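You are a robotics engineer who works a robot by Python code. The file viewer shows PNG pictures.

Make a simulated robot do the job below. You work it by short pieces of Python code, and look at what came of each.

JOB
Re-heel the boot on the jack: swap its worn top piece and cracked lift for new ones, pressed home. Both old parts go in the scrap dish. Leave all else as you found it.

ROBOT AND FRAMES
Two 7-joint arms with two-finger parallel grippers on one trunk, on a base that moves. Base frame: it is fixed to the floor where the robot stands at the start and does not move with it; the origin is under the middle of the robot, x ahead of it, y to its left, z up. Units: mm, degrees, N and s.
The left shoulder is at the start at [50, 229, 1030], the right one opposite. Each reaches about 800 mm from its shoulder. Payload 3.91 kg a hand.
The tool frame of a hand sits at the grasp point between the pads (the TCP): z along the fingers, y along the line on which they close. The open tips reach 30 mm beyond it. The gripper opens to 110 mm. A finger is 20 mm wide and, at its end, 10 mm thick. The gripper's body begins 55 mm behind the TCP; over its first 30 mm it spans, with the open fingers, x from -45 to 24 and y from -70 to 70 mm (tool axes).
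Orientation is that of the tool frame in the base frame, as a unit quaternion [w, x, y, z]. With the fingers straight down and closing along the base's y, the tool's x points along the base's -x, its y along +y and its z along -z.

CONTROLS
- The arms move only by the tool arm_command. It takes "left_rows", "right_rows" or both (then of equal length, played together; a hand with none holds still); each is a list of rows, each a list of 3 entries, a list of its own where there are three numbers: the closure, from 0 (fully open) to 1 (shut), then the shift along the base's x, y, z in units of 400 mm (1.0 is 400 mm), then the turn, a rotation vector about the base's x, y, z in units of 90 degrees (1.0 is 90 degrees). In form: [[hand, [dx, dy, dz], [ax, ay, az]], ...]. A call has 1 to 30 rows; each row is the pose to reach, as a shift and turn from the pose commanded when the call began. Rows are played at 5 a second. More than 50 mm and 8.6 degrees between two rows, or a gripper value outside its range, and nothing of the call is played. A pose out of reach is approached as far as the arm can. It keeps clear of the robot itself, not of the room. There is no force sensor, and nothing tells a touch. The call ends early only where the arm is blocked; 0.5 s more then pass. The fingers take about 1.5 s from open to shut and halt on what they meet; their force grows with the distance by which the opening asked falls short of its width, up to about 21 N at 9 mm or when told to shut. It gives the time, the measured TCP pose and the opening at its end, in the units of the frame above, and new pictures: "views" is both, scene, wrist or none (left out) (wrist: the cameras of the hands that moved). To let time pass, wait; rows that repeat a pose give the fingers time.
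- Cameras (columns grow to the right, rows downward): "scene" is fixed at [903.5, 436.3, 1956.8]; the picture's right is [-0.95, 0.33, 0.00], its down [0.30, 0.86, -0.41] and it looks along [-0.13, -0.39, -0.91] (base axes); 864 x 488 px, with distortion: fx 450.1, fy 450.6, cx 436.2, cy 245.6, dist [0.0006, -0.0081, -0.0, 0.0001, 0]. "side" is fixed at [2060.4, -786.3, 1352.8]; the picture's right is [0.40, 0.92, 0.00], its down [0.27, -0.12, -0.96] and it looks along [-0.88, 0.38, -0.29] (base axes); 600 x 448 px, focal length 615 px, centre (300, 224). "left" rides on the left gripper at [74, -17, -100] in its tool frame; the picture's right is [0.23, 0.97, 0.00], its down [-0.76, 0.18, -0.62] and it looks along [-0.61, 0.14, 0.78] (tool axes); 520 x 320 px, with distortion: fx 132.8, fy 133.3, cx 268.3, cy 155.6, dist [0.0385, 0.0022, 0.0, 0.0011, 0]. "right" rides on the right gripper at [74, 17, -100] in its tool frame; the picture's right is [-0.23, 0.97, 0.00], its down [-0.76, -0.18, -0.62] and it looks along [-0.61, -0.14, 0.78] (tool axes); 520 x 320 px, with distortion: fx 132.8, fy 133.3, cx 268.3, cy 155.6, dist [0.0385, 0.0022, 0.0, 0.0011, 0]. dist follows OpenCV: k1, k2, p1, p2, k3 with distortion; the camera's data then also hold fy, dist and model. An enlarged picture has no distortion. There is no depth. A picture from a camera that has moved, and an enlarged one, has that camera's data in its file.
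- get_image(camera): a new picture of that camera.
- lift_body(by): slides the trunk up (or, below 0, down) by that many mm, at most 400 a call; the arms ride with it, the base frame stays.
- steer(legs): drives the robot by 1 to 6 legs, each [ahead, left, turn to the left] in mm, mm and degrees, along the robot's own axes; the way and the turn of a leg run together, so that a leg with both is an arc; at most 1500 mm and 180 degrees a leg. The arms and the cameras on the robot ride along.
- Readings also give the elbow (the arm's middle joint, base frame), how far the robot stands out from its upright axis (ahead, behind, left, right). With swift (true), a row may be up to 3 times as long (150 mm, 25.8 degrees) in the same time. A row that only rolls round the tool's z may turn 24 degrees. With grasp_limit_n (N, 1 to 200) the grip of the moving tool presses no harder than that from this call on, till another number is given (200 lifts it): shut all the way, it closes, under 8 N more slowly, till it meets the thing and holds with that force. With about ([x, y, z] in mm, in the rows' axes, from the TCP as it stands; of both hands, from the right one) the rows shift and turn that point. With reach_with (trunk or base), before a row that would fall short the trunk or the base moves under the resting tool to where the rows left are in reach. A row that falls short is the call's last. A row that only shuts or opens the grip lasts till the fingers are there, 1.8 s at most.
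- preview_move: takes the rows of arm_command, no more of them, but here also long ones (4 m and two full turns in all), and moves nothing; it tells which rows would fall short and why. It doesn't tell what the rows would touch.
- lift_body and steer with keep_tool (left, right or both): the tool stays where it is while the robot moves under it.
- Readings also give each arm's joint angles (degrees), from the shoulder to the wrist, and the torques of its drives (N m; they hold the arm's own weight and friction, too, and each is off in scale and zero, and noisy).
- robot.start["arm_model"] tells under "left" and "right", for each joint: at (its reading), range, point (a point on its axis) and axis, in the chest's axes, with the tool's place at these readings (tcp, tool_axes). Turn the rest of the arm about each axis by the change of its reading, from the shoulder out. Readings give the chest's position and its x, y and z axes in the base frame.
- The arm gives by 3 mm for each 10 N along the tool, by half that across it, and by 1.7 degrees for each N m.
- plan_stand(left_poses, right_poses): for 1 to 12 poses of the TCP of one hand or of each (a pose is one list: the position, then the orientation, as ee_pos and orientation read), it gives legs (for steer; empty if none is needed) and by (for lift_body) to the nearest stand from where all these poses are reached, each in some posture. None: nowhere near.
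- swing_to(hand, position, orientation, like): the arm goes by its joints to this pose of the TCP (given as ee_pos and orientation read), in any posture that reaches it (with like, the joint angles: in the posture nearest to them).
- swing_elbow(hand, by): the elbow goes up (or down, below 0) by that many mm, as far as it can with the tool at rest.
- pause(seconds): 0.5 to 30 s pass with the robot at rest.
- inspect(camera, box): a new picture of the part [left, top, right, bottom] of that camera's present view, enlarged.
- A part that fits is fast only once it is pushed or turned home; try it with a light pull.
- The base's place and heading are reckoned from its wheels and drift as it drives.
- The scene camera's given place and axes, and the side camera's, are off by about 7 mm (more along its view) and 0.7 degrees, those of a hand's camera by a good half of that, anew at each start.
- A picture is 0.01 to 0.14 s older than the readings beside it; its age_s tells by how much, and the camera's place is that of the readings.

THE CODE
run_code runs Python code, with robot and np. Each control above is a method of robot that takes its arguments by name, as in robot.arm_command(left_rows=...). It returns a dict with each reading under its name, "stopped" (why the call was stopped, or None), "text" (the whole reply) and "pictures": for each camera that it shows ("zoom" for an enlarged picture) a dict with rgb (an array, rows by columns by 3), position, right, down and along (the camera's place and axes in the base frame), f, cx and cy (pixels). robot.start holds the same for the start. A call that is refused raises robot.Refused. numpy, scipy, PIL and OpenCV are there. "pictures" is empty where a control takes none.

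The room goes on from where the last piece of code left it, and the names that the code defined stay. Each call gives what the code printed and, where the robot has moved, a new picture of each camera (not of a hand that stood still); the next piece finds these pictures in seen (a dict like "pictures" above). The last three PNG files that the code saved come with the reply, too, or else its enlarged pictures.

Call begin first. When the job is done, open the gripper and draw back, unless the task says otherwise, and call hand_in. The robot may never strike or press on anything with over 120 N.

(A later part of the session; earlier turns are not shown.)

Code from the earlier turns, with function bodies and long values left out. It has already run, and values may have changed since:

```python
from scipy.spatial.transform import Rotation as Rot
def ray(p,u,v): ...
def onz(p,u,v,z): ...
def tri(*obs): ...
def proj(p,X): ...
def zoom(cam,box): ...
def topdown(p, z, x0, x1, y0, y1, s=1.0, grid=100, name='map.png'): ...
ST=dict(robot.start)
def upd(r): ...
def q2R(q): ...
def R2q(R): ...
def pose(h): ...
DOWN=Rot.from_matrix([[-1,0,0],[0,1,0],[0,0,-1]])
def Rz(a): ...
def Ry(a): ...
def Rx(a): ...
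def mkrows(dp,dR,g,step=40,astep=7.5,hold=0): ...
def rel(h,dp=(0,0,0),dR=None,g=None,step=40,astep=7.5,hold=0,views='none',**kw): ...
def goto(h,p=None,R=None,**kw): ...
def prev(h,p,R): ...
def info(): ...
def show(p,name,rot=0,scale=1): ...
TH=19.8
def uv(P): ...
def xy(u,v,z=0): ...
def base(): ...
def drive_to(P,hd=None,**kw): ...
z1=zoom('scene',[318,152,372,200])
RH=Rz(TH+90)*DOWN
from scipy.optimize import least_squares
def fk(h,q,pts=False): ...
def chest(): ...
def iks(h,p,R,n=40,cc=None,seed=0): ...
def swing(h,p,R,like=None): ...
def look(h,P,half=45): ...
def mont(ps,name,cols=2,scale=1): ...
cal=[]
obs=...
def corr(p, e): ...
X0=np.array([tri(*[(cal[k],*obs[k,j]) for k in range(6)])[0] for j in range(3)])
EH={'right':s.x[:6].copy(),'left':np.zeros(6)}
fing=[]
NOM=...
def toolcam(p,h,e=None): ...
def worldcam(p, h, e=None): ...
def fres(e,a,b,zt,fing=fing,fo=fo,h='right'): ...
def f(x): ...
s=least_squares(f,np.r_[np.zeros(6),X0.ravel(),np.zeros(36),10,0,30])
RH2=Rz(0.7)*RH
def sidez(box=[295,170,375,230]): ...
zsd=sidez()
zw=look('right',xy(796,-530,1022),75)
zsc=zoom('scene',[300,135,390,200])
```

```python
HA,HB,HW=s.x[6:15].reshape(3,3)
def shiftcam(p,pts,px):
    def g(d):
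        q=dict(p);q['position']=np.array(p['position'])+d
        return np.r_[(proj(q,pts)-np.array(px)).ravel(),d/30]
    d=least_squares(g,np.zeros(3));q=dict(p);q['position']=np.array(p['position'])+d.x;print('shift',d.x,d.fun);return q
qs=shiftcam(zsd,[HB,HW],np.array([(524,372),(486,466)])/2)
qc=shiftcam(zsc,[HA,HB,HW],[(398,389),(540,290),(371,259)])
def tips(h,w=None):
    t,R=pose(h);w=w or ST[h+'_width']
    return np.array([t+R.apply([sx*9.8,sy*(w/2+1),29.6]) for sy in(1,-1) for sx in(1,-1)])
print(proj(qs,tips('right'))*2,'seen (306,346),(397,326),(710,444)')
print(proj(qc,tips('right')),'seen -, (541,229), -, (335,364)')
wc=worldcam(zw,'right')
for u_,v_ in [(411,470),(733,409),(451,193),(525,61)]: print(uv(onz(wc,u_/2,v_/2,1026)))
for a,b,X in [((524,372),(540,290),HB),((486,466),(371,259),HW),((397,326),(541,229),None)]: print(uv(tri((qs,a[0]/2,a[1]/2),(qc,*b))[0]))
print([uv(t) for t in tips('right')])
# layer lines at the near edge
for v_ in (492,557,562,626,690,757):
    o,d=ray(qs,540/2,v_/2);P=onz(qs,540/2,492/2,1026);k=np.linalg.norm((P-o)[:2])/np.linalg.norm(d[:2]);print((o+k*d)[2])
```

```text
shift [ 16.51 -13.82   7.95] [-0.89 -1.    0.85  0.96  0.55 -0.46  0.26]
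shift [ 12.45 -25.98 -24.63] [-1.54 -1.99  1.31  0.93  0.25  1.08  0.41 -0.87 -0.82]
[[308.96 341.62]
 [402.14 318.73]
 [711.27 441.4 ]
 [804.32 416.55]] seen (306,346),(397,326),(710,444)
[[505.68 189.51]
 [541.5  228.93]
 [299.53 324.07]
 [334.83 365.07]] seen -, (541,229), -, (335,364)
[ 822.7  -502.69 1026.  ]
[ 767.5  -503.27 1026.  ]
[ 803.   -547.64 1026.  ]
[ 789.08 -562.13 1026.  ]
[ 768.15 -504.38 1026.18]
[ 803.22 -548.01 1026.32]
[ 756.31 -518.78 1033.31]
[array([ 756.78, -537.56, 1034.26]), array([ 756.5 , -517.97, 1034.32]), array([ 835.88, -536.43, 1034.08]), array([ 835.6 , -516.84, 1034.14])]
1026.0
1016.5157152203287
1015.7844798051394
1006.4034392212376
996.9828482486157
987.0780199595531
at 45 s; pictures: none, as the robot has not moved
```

```python
SD=qs['position']-zsd['position'];SC=qc['position']-zsc['position']
goto('right',xy(795.5,-529,1048.6),RH2,step=8,hold=2)
rel('right',g=0.43,hold=3)
print(uv(pose('right')[0]),ST['right_width'])
zsd=sidez([295,180,375,240]);zw=look('right',xy(796,-530,1022),75)
show(zsd,'a.png',0,2);show(zw,'b.png',0,2)
```

```text
right at [ 926.9 -228.5 1047.3] err [-0.76 -0.24 -1.3 ] rot err [0.13 0.19 0.12] w 77.1
[ 794.64 -528.84 1047.3 ] 62.9
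at 48 s; pictures: scene, right, side, a.png, b.png
```

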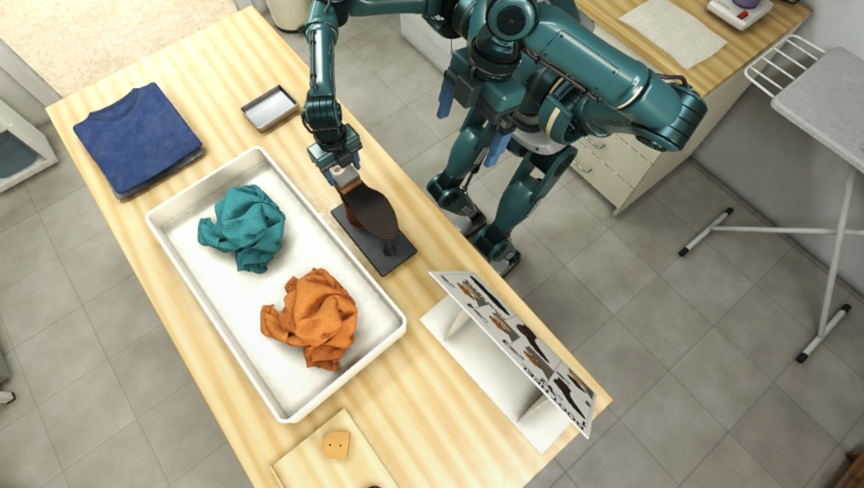

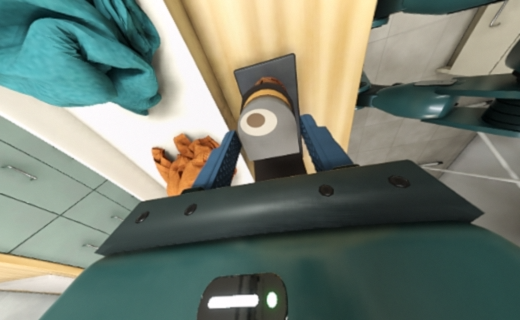

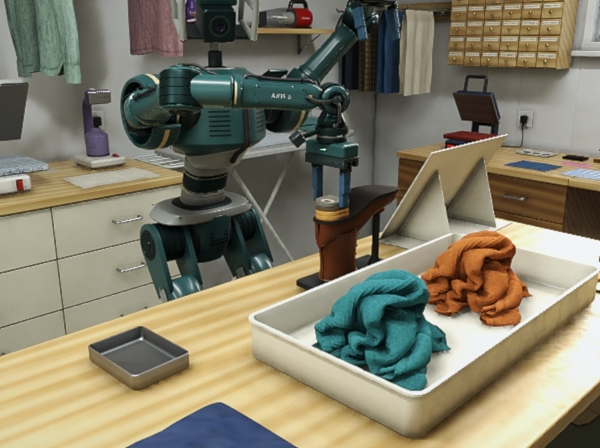

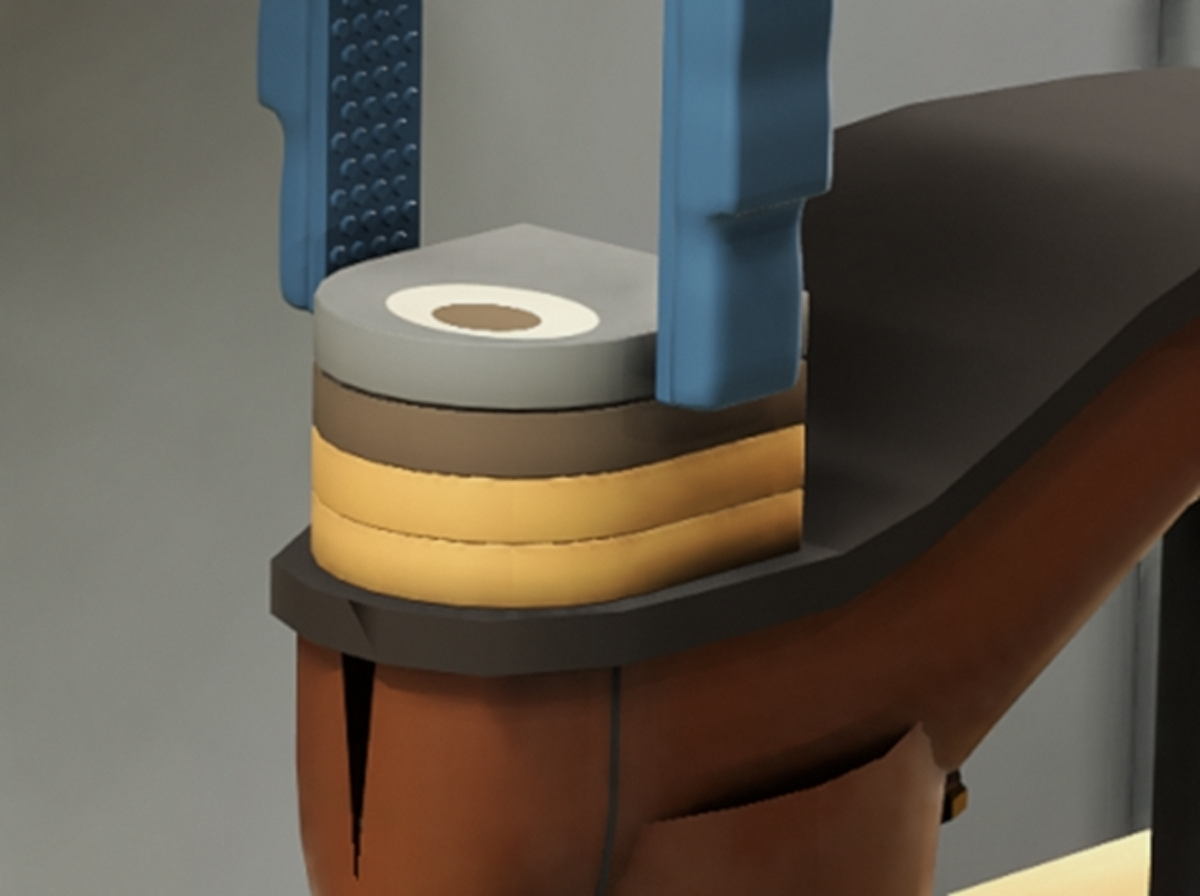

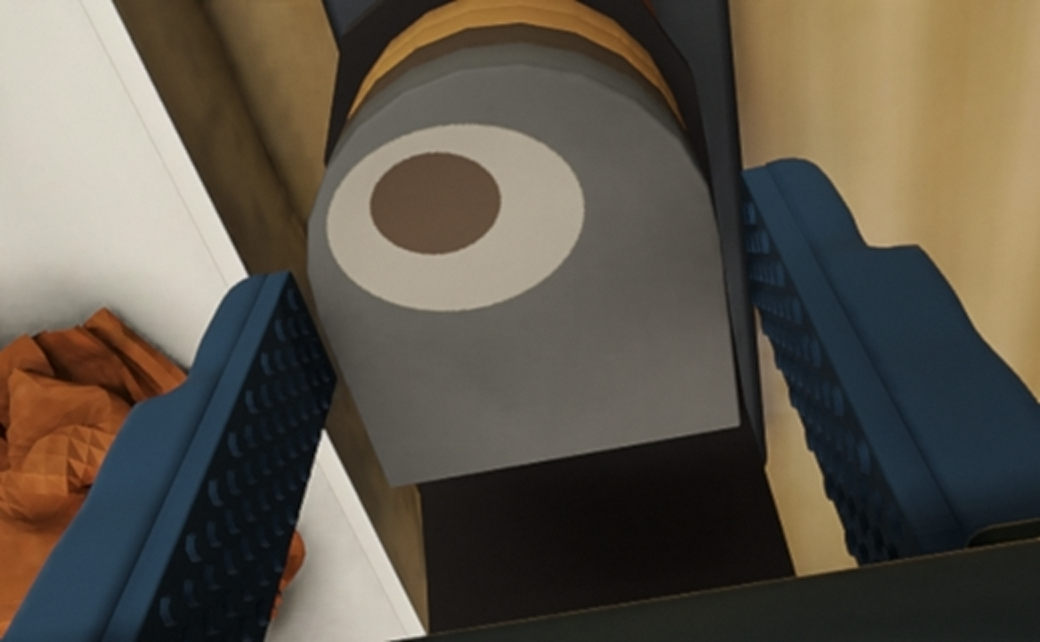

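```python
rel('right',xy(0.6,0,1.4),hold=1)
rel('right',g=1.0,hold=3)
print(uv(pose('right')[0]),ST['right_width'],ST['right_joint torques'])
zs_=[sidez([295,180,375,240])]
for i in range(3):
    rel('right',[0,0,4],step=1.5,hold=1)
    print(uv(pose('right')[0]),ST['right_width'],ST['right_joint torques'])
    zs_.append(sidez([295,180,375,240]))
mont(zs_,'a.png')
```

```text
[ 796.39 -528.41 1049.4 ] 55.5 [14.69, 1.31, 5.99, -2.74, -0.58, -0.05, -0.07]
[ 797.98 -530.79 1053.4 ] 55.5 [14.97, 0.18, 6.24, -2.05, -0.03, -0.16, -0.05]
[ 797.57 -530.74 1056.3 ] 55.5 [14.89, 0.13, 6.36, -2.07, -0.03, -0.16, -0.03]
[ 796.56 -529.42 1060.9 ] 55.5 [14.67, 0.71, 6.39, -2.13, 0.02, -0.17, -0.08]
at 52 s; pictures: scene, right, side, a.png
```

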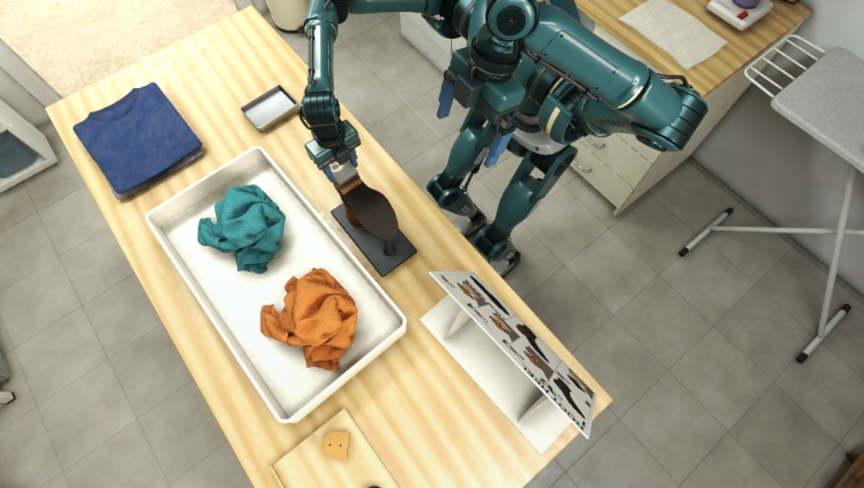

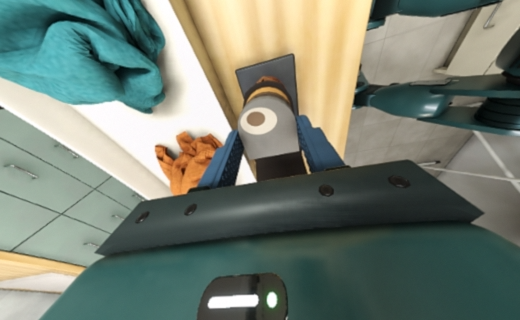

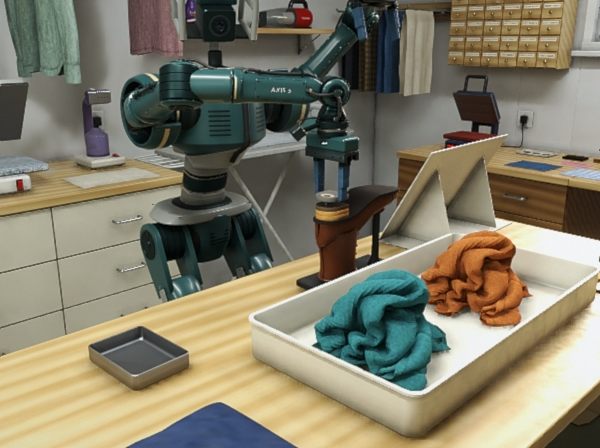

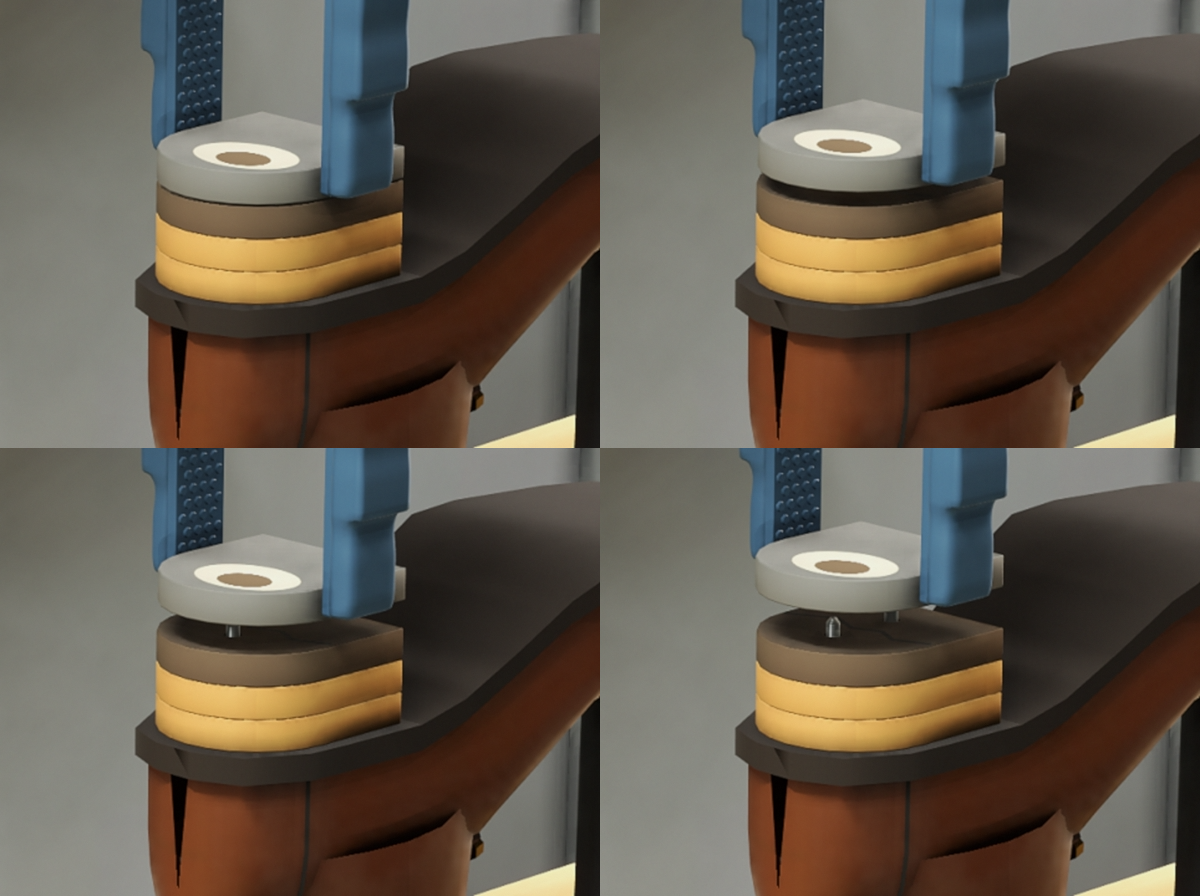

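```python
rel('right',[0,0,40],step=15)
RD=Rz(TH)*DOWN
goto('right',xy(790,-750,1080),Rz(45)*RD)
goto('right',xy(720,-1000,1000),RD,hold=1)
d1=look('right',xy(800,-1005,835),90)
goto('right',xy(800,-1005,960),RD,hold=1)
d2=look('right',xy(800,-1005,835),110)
show(d1,'a.png',0,2);show(d2,'b.png',0,2);print(ST['right_joint angles'])
```

```text
right at [ 999.2 -439.4 1081. ] err [ 1.85 -1.34  1.  ] rot err [-0.39 -0.25 -0.22] w 55.5
right at [1012.7 -694.7  997.9] err [-3.47  2.29 -2.1 ] rot err [-0.13  0.09  0.24] w 55.5
right at [1094.3 -676.1  959.4] err [ 1.16 -1.51 -0.6 ] rot err [ 0.49 -0.15  0.12] w 55.5
[97.1, 57.0, -112.6, 52.1, 103.8, -79.2, -7.9]
at 59 s; pictures: scene, right, side, a.png, b.png
```

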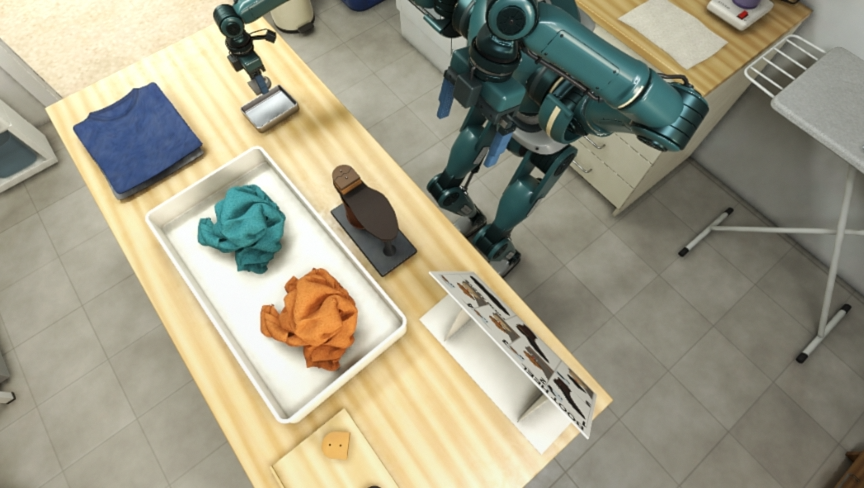

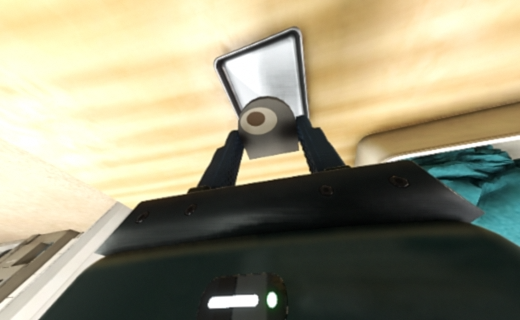

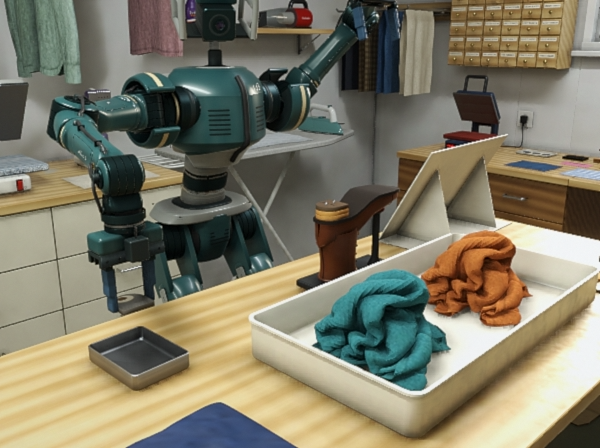

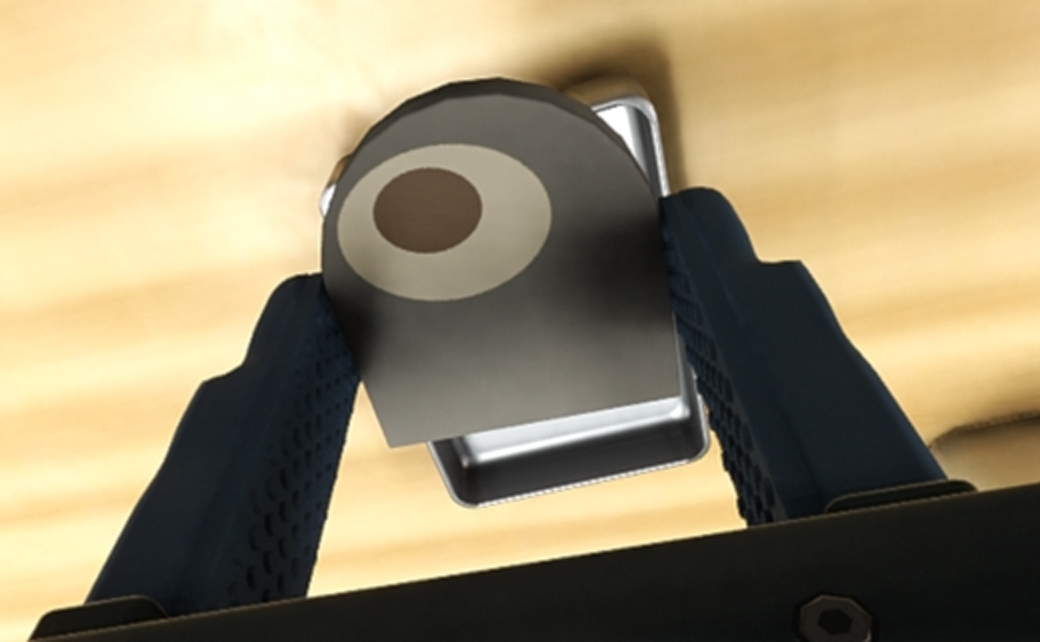

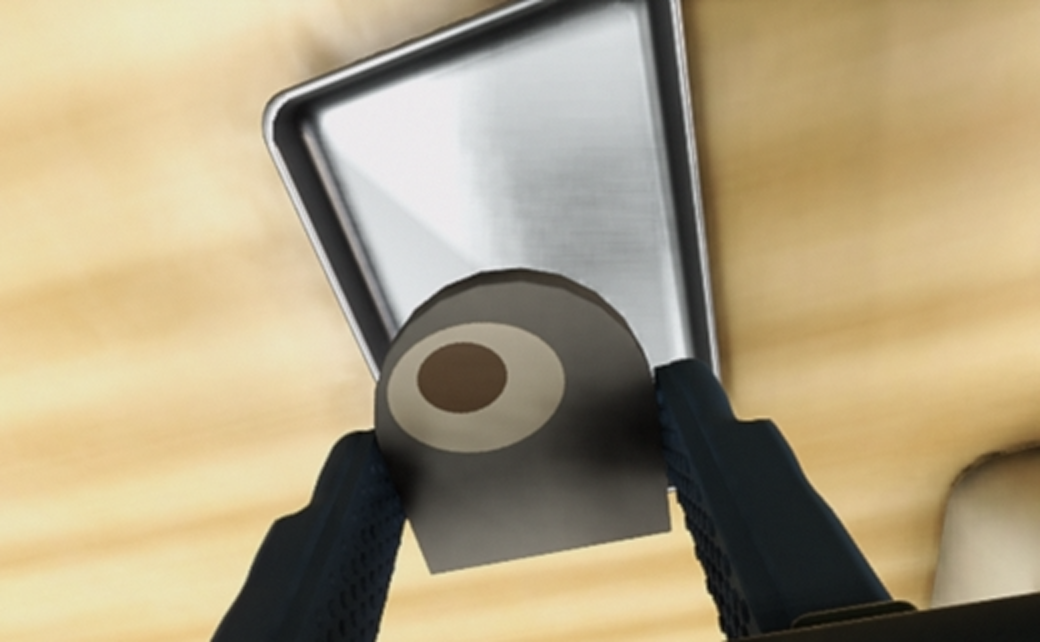

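```python
def fix(p,d): q=dict(p);q['position']=np.array(p['position'])+d;return q
w1=worldcam(d1,'right');w2=worldcam(d2,'right');w3=dict(seen['right']);w3['tool']=pose('right');w3=worldcam(w3,'right')
print([ (uv(x[0]),x[1]) for x in [tri((w1,648/2,97/2),(w3,298,28)),tri((w1,322/2,205/2),(w2,268/2,104/2)),tri((w1,706/2,455/2),(w2,715/2,484/2))]])
for z in (843,):
    print([uv(onz(w1,a/2,b/2,z)) for a,b in[(652,92),(315,195),(712,460),(458,511)]])
    print([uv(onz(w2,a/2,b/2,z)) for a,b in[(258,100),(540,0),(378,390),(681,0),(720,380)]])
zd=zoom('side',[70,270,210,400]);show(zd,'a.png',0,2)
q=fix(zd,SD)
P=[xy(u,v,z) for z in(843,815) for u in(728,872) for v in(-953,-1060)]
print(proj(q,P)*2);print(proj(q,tips('right'))*2)
```

```text
[(array([ 729.54, -955.03,  845.71]), array([0.69, 0.69])), (array([  734.22, -1055.24,   861.24]), array([1.5, 1.5])), (array([ 897.11, -944.  ,  821.76]), array([0.96, 0.96]))]
[array([ 729.36, -952.71,  843.  ]), array([  737.  , -1063.84,   843.  ]), array([ 881.75, -943.86,  843.  ]), array([  887.2 , -1055.18,   843.  ])]
[array([  732.65, -1061.76,   843.  ]), array([ 729.9, -984.9,  843. ]), array([  816.64, -1060.41,   843.  ]), array([ 737.73, -951.15,  843.  ]), array([ 839.82, -945.74,  843.  ])]
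[[635.76 393.31]
 [259.11 523.9 ]
 [933.79 585.37]
 [539.86 743.2 ]
 [643.3  486.7 ]
 [269.98 622.36]
 [939.74 686.16]
 [549.51 849.87]]
[[649.78 191.15]
 [690.6  214.19]
 [437.81 259.24]
 [477.29 284.06]]
at 59 s; pictures: a.png
```

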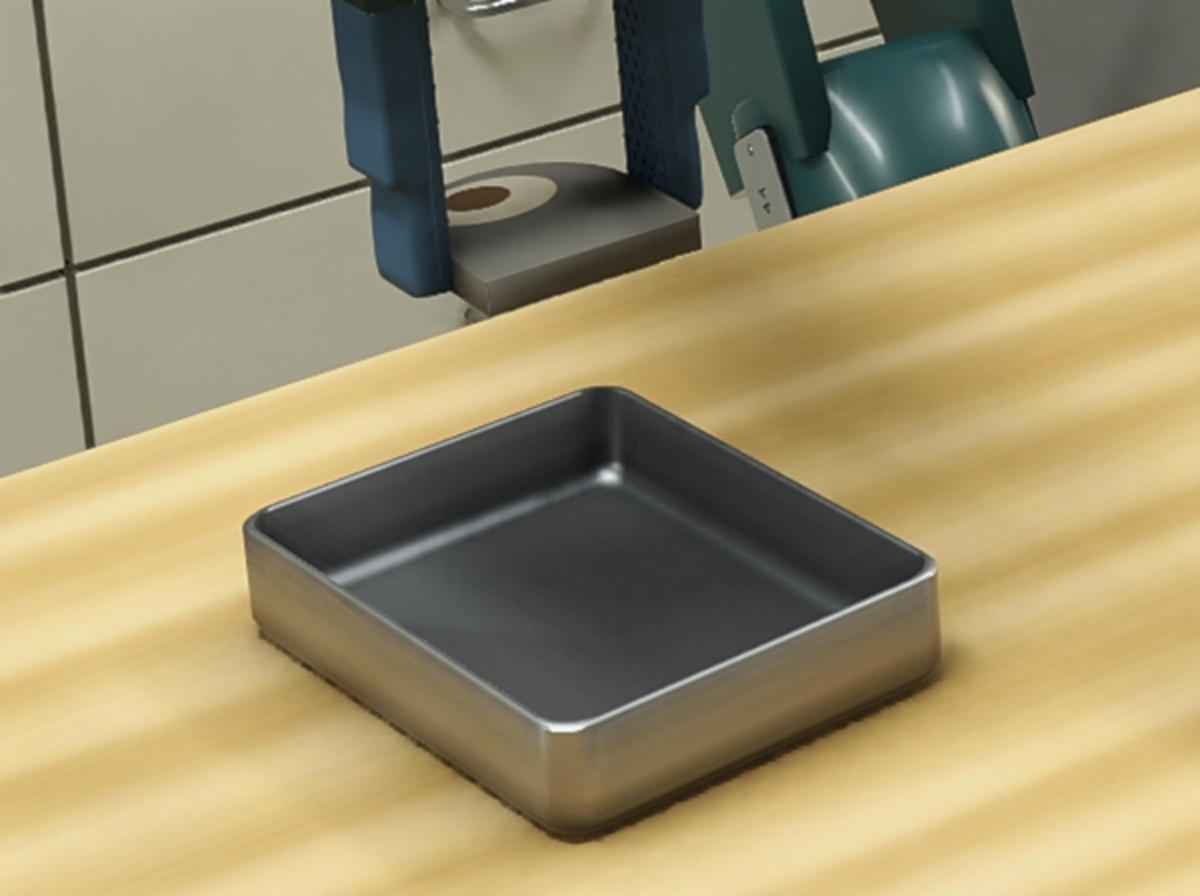

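```python
RD2=Rz(3)*RD
goto('right',xy(843,-1001,900),RD2,hold=1)
goto('right',xy(843,-1001,856),RD2,step=10,hold=1)
zd=zoom('side',[70,290,210,400]);show(zd,'a.png',0,2)
d2=look('right',xy(820,-1005,820),110);show(d2,'b.png',0,2)
```

```text
right at [1134.2 -655.9  902.4] err [1.96 0.37 2.4 ] rot err [-0.22 -0.05 -0.31] w 55.5
right at [1128.6 -658.   855.4] err [-3.64 -1.73 -0.6 ] rot err [-0.11 -0.02  0.16] w 55.5
at 61 s; pictures: scene, right, side, a.png, b.png
```

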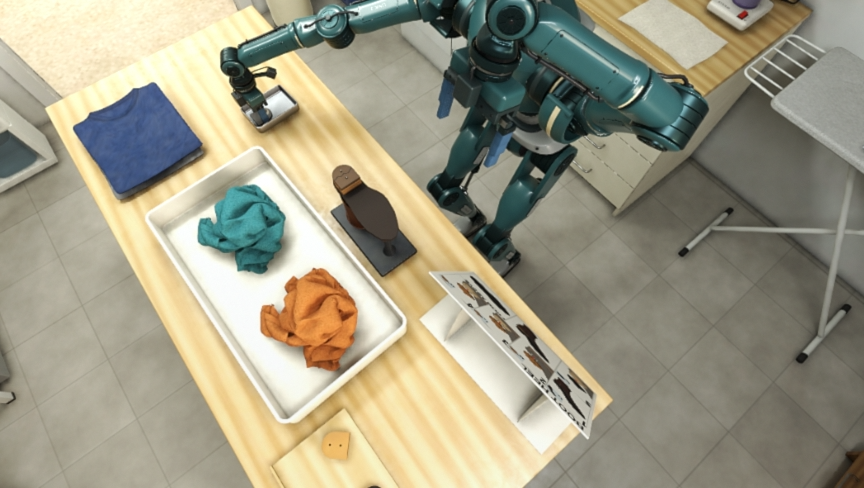

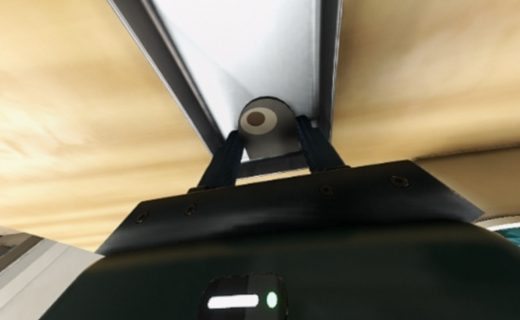

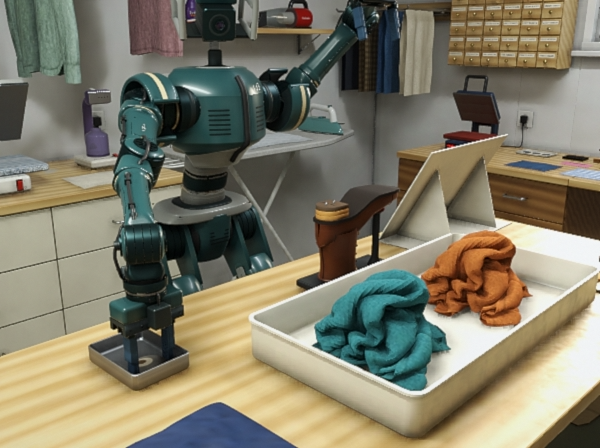

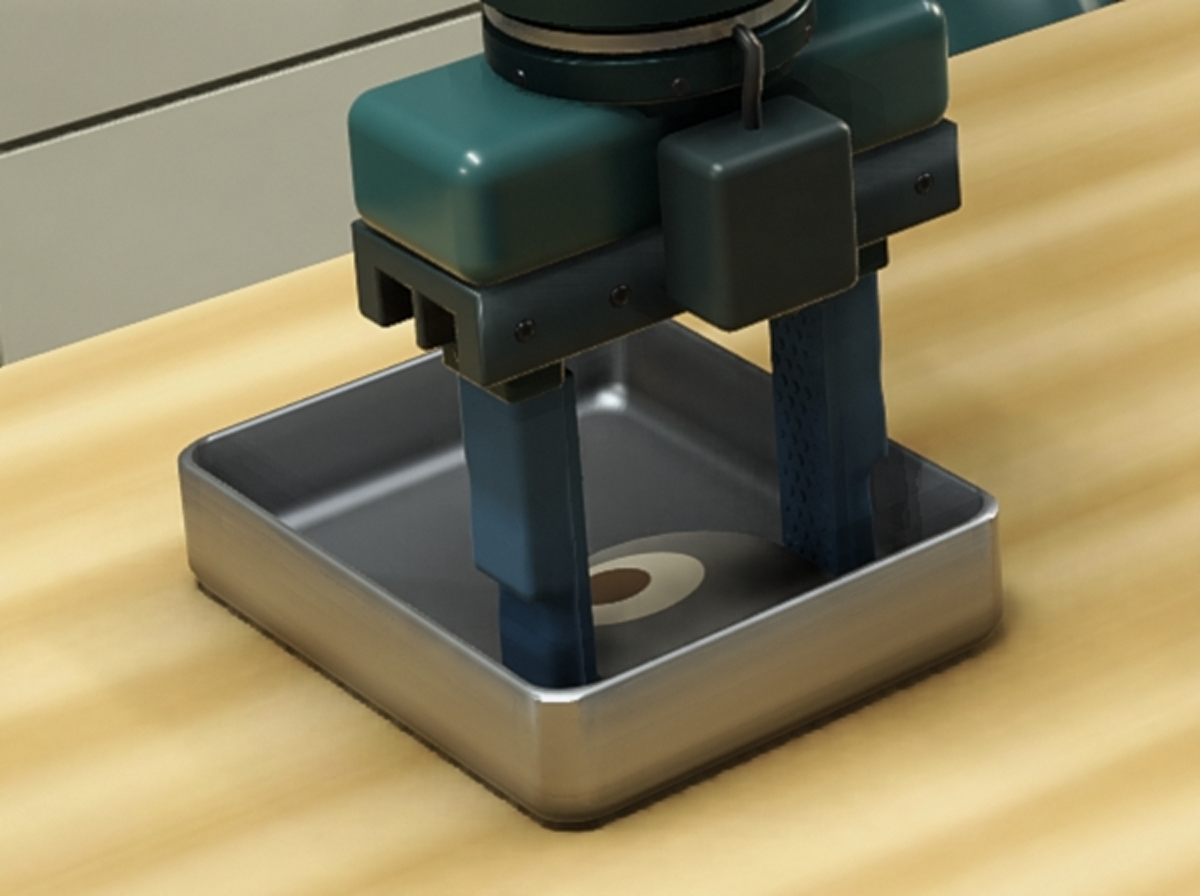

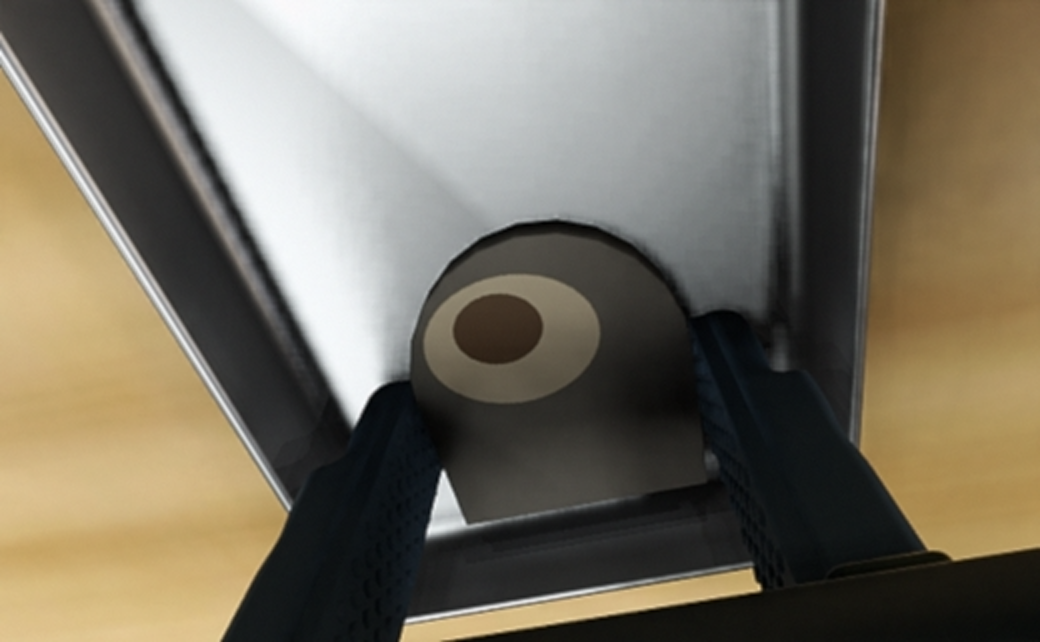

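```python
rel('right',xy(2,0,-5),step=2,hold=1)
print(uv(pose('right')[0]),ST['right_joint torques'])
rel('right',g=0.38,hold=4)
rel('right',[0,0,60],step=15)
zd=zoom('side',[70,290,210,400]);show(zd,'a.png',0,1.5)
goto('right',xy(800,-950,1060),RD)
goto('right',xy(790,-750,1100),Rz(45)*RD,g=0.3)
goto('right',xy(795.5,-529,1085),RH2,hold=2)
zw=look('right',xy(796,-530,1016),70);show(zw,'b.png',0,2)
zsd=sidez([295,180,375,240]);show(zsd,'c.png',0,2)
```

```text
[  838.99 -1001.4    855.4 ] [13.63, 1.75, 1.8, -1.25, 0.15, -0.24, -0.07]
right at [1073.8 -622.  1059.7] err [-0.71  0.85 -0.3 ] rot err [ 0.34  0.06 -0.1 ] w 68.5
right at [ 996.4 -439.6 1102. ] err [-0.95 -1.54  2.  ] rot err [-0.23 -0.28 -0.12] w 77.2
right at [ 929.6 -226.  1084.7] err [ 1.94  2.26 -0.3 ] rot err [0.01 0.41 0.28] w 77.2
at 69 s; pictures: scene, right, side, a.png, b.png, c.png
```

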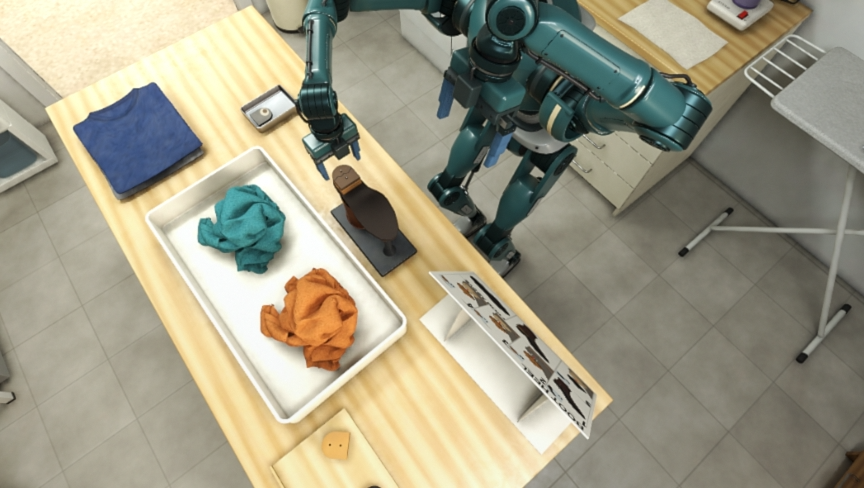

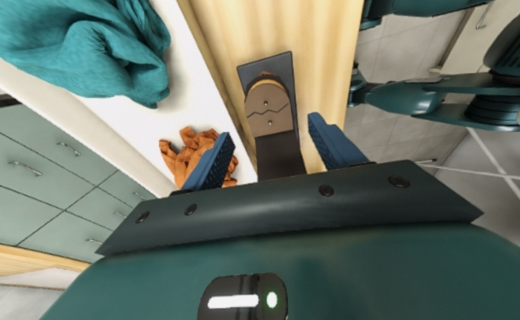

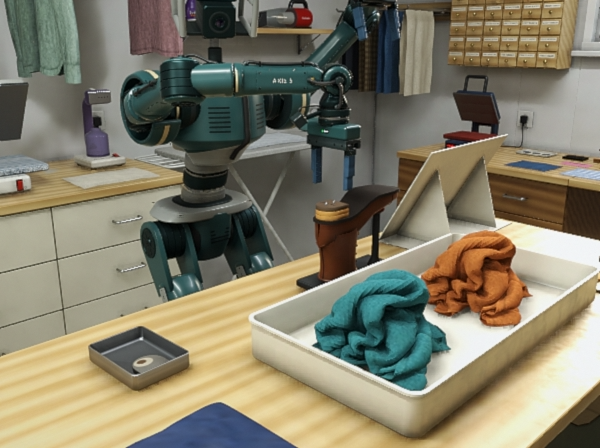

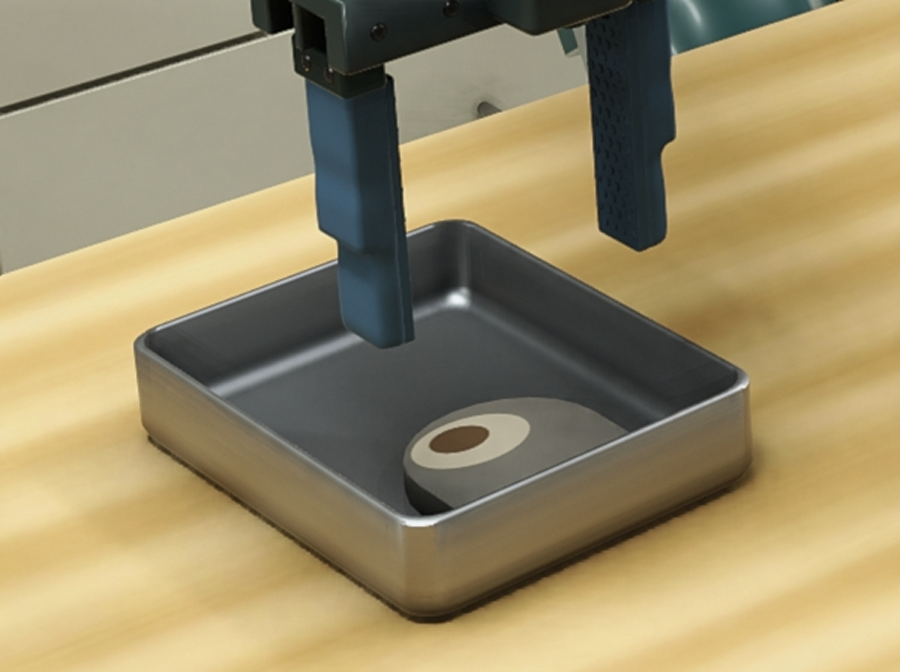

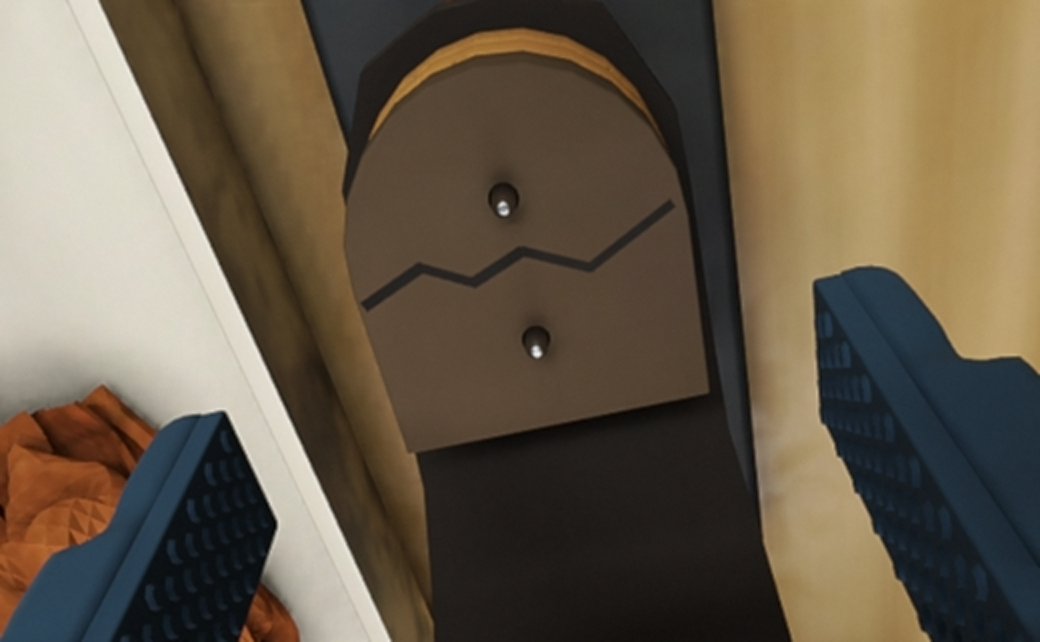

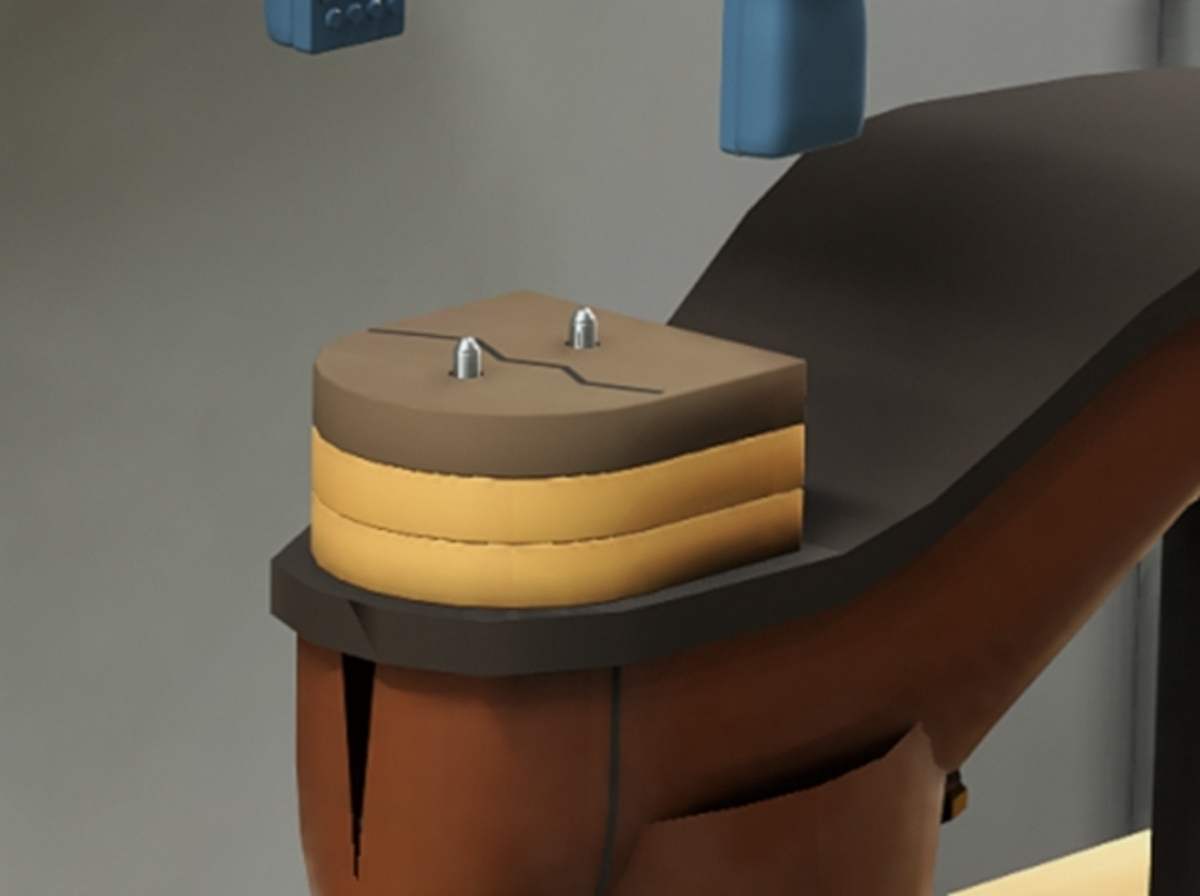

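```python
wc=worldcam(zw,'right')
for u_,v_ in [(411,453),(709,392),(503,198),(536,339),(522,54)]: print(uv(onz(wc,u_/2,v_/2,1016)))
print(uv(pose('right')[0]))
goto('right',xy(795.5,-529.5,1055),RH2,step=10,hold=2)
goto('right',xy(795.5,-529.5,1039.5),RH2,step=6,hold=2)
rel('right',g=0.43,hold=3)
print(uv(pose('right')[0]),ST['right_width'])
zsd=sidez([295,180,375,240]);zw=look('right',xy(796,-530,1012),75)
show(zsd,'a.png',0,2);show(zw,'b.png',0,2)
```

```text
[ 823.58 -502.96 1016.  ]
[ 768.29 -503.62 1016.  ]
[ 796.63 -544.18 1016.  ]
[ 796.35 -520.02 1016.  ]
[ 789.43 -563.31 1016.  ]
[ 798.09 -527.53 1084.7 ]
right at [ 928.4 -231.  1055.8] err [ 0.57 -2.27  0.8 ] rot err [-0.13 -0.19 -0.3 ] w 77.2
right at [ 927.6 -226.6 1038.9] err [-0.23  2.13 -0.6 ] rot err [-0.   -0.    0.02] w 77.2
[ 796.   -527.73 1038.9 ] 62.2
at 73 s; pictures: scene, right, side, a.png, b.png
```

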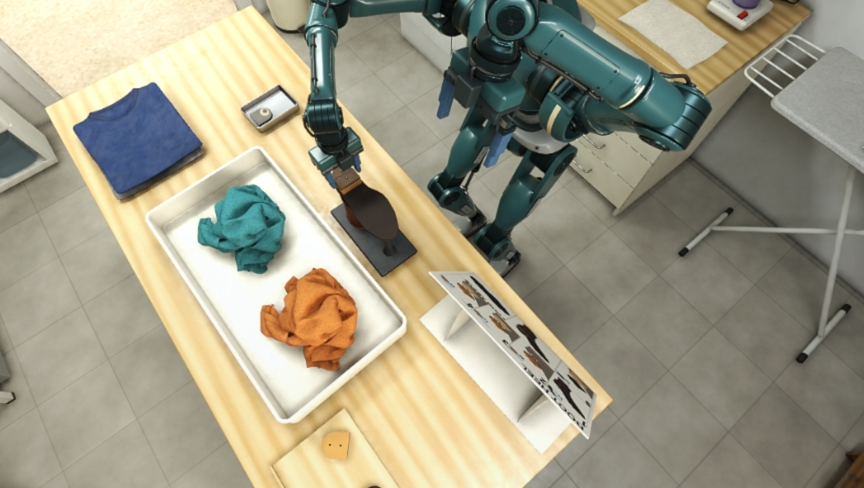

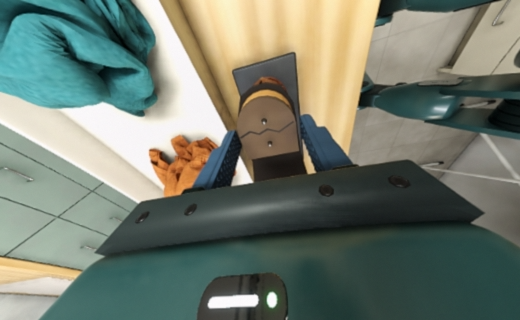

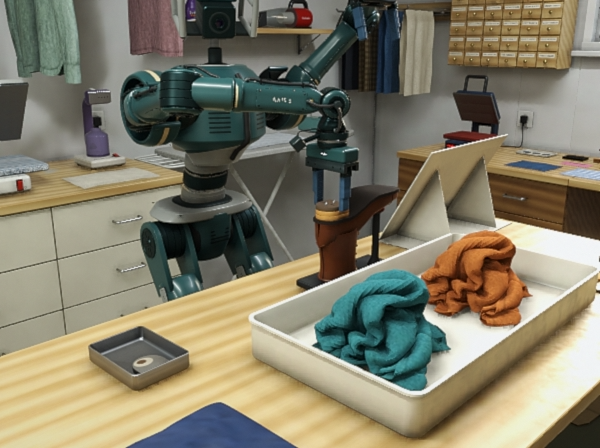

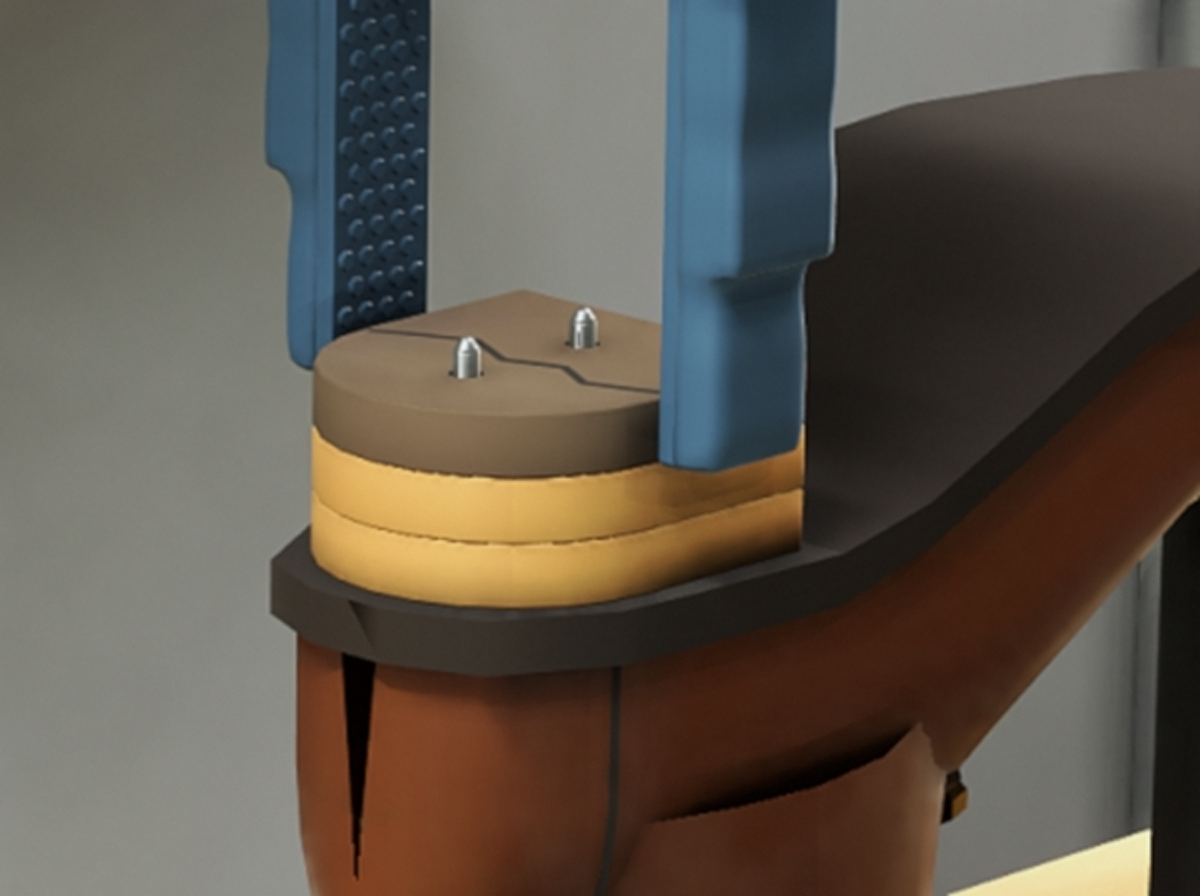

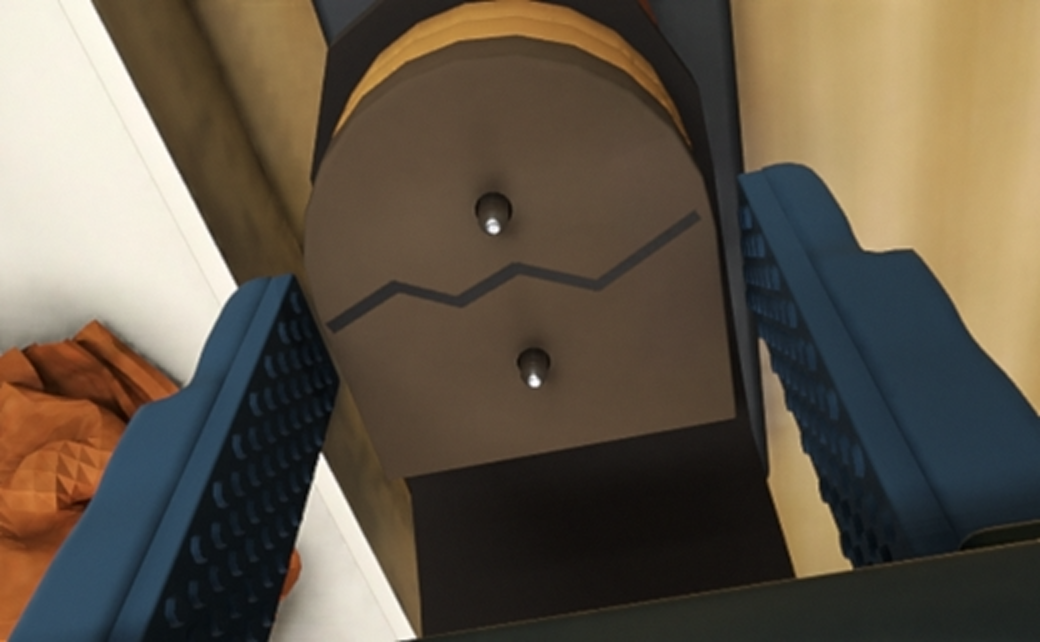

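```python
rel('right',xy(0,-2.5,0.6),hold=1)
rel('right',g=1.0,hold=3)
print(uv(pose('right')[0]),ST['right_width'],ST['right_joint torques'])
zs_=[sidez([295,180,375,240])]
REF_wrist=look('right',xy(796,-530,1012),60)
for i in range(3):
    rel('right',[0,0,[5,6,9][i]],step=1.5,hold=1)
    print(uv(pose('right')[0]),ST['right_width'],ST['right_joint torques'])
    zs_.append(sidez([295,180,375,240]))
mont(zs_,'a.png')
```

```text
[ 796.7  -531.39 1039.  ] 55.1 [14.36, 0.56, 6.45, -1.48, -0.02, -0.08, -0.04]
[ 796.5  -531.64 1043.1 ] 55.1 [14.37, 0.01, 6.47, -1.71, 0.07, -0.2, -0.05]
[ 795.42 -530.82 1050.  ] 55.1 [14.81, -0.22, 6.4, -2.1, 0.02, -0.18, -0.09]
[ 795.48 -530.63 1057.8 ] 55.1 [14.83, 0.66, 6.57, -1.72, 0.0, -0.19, -0.09]
at 78 s; pictures: scene, right, side, a.png
```

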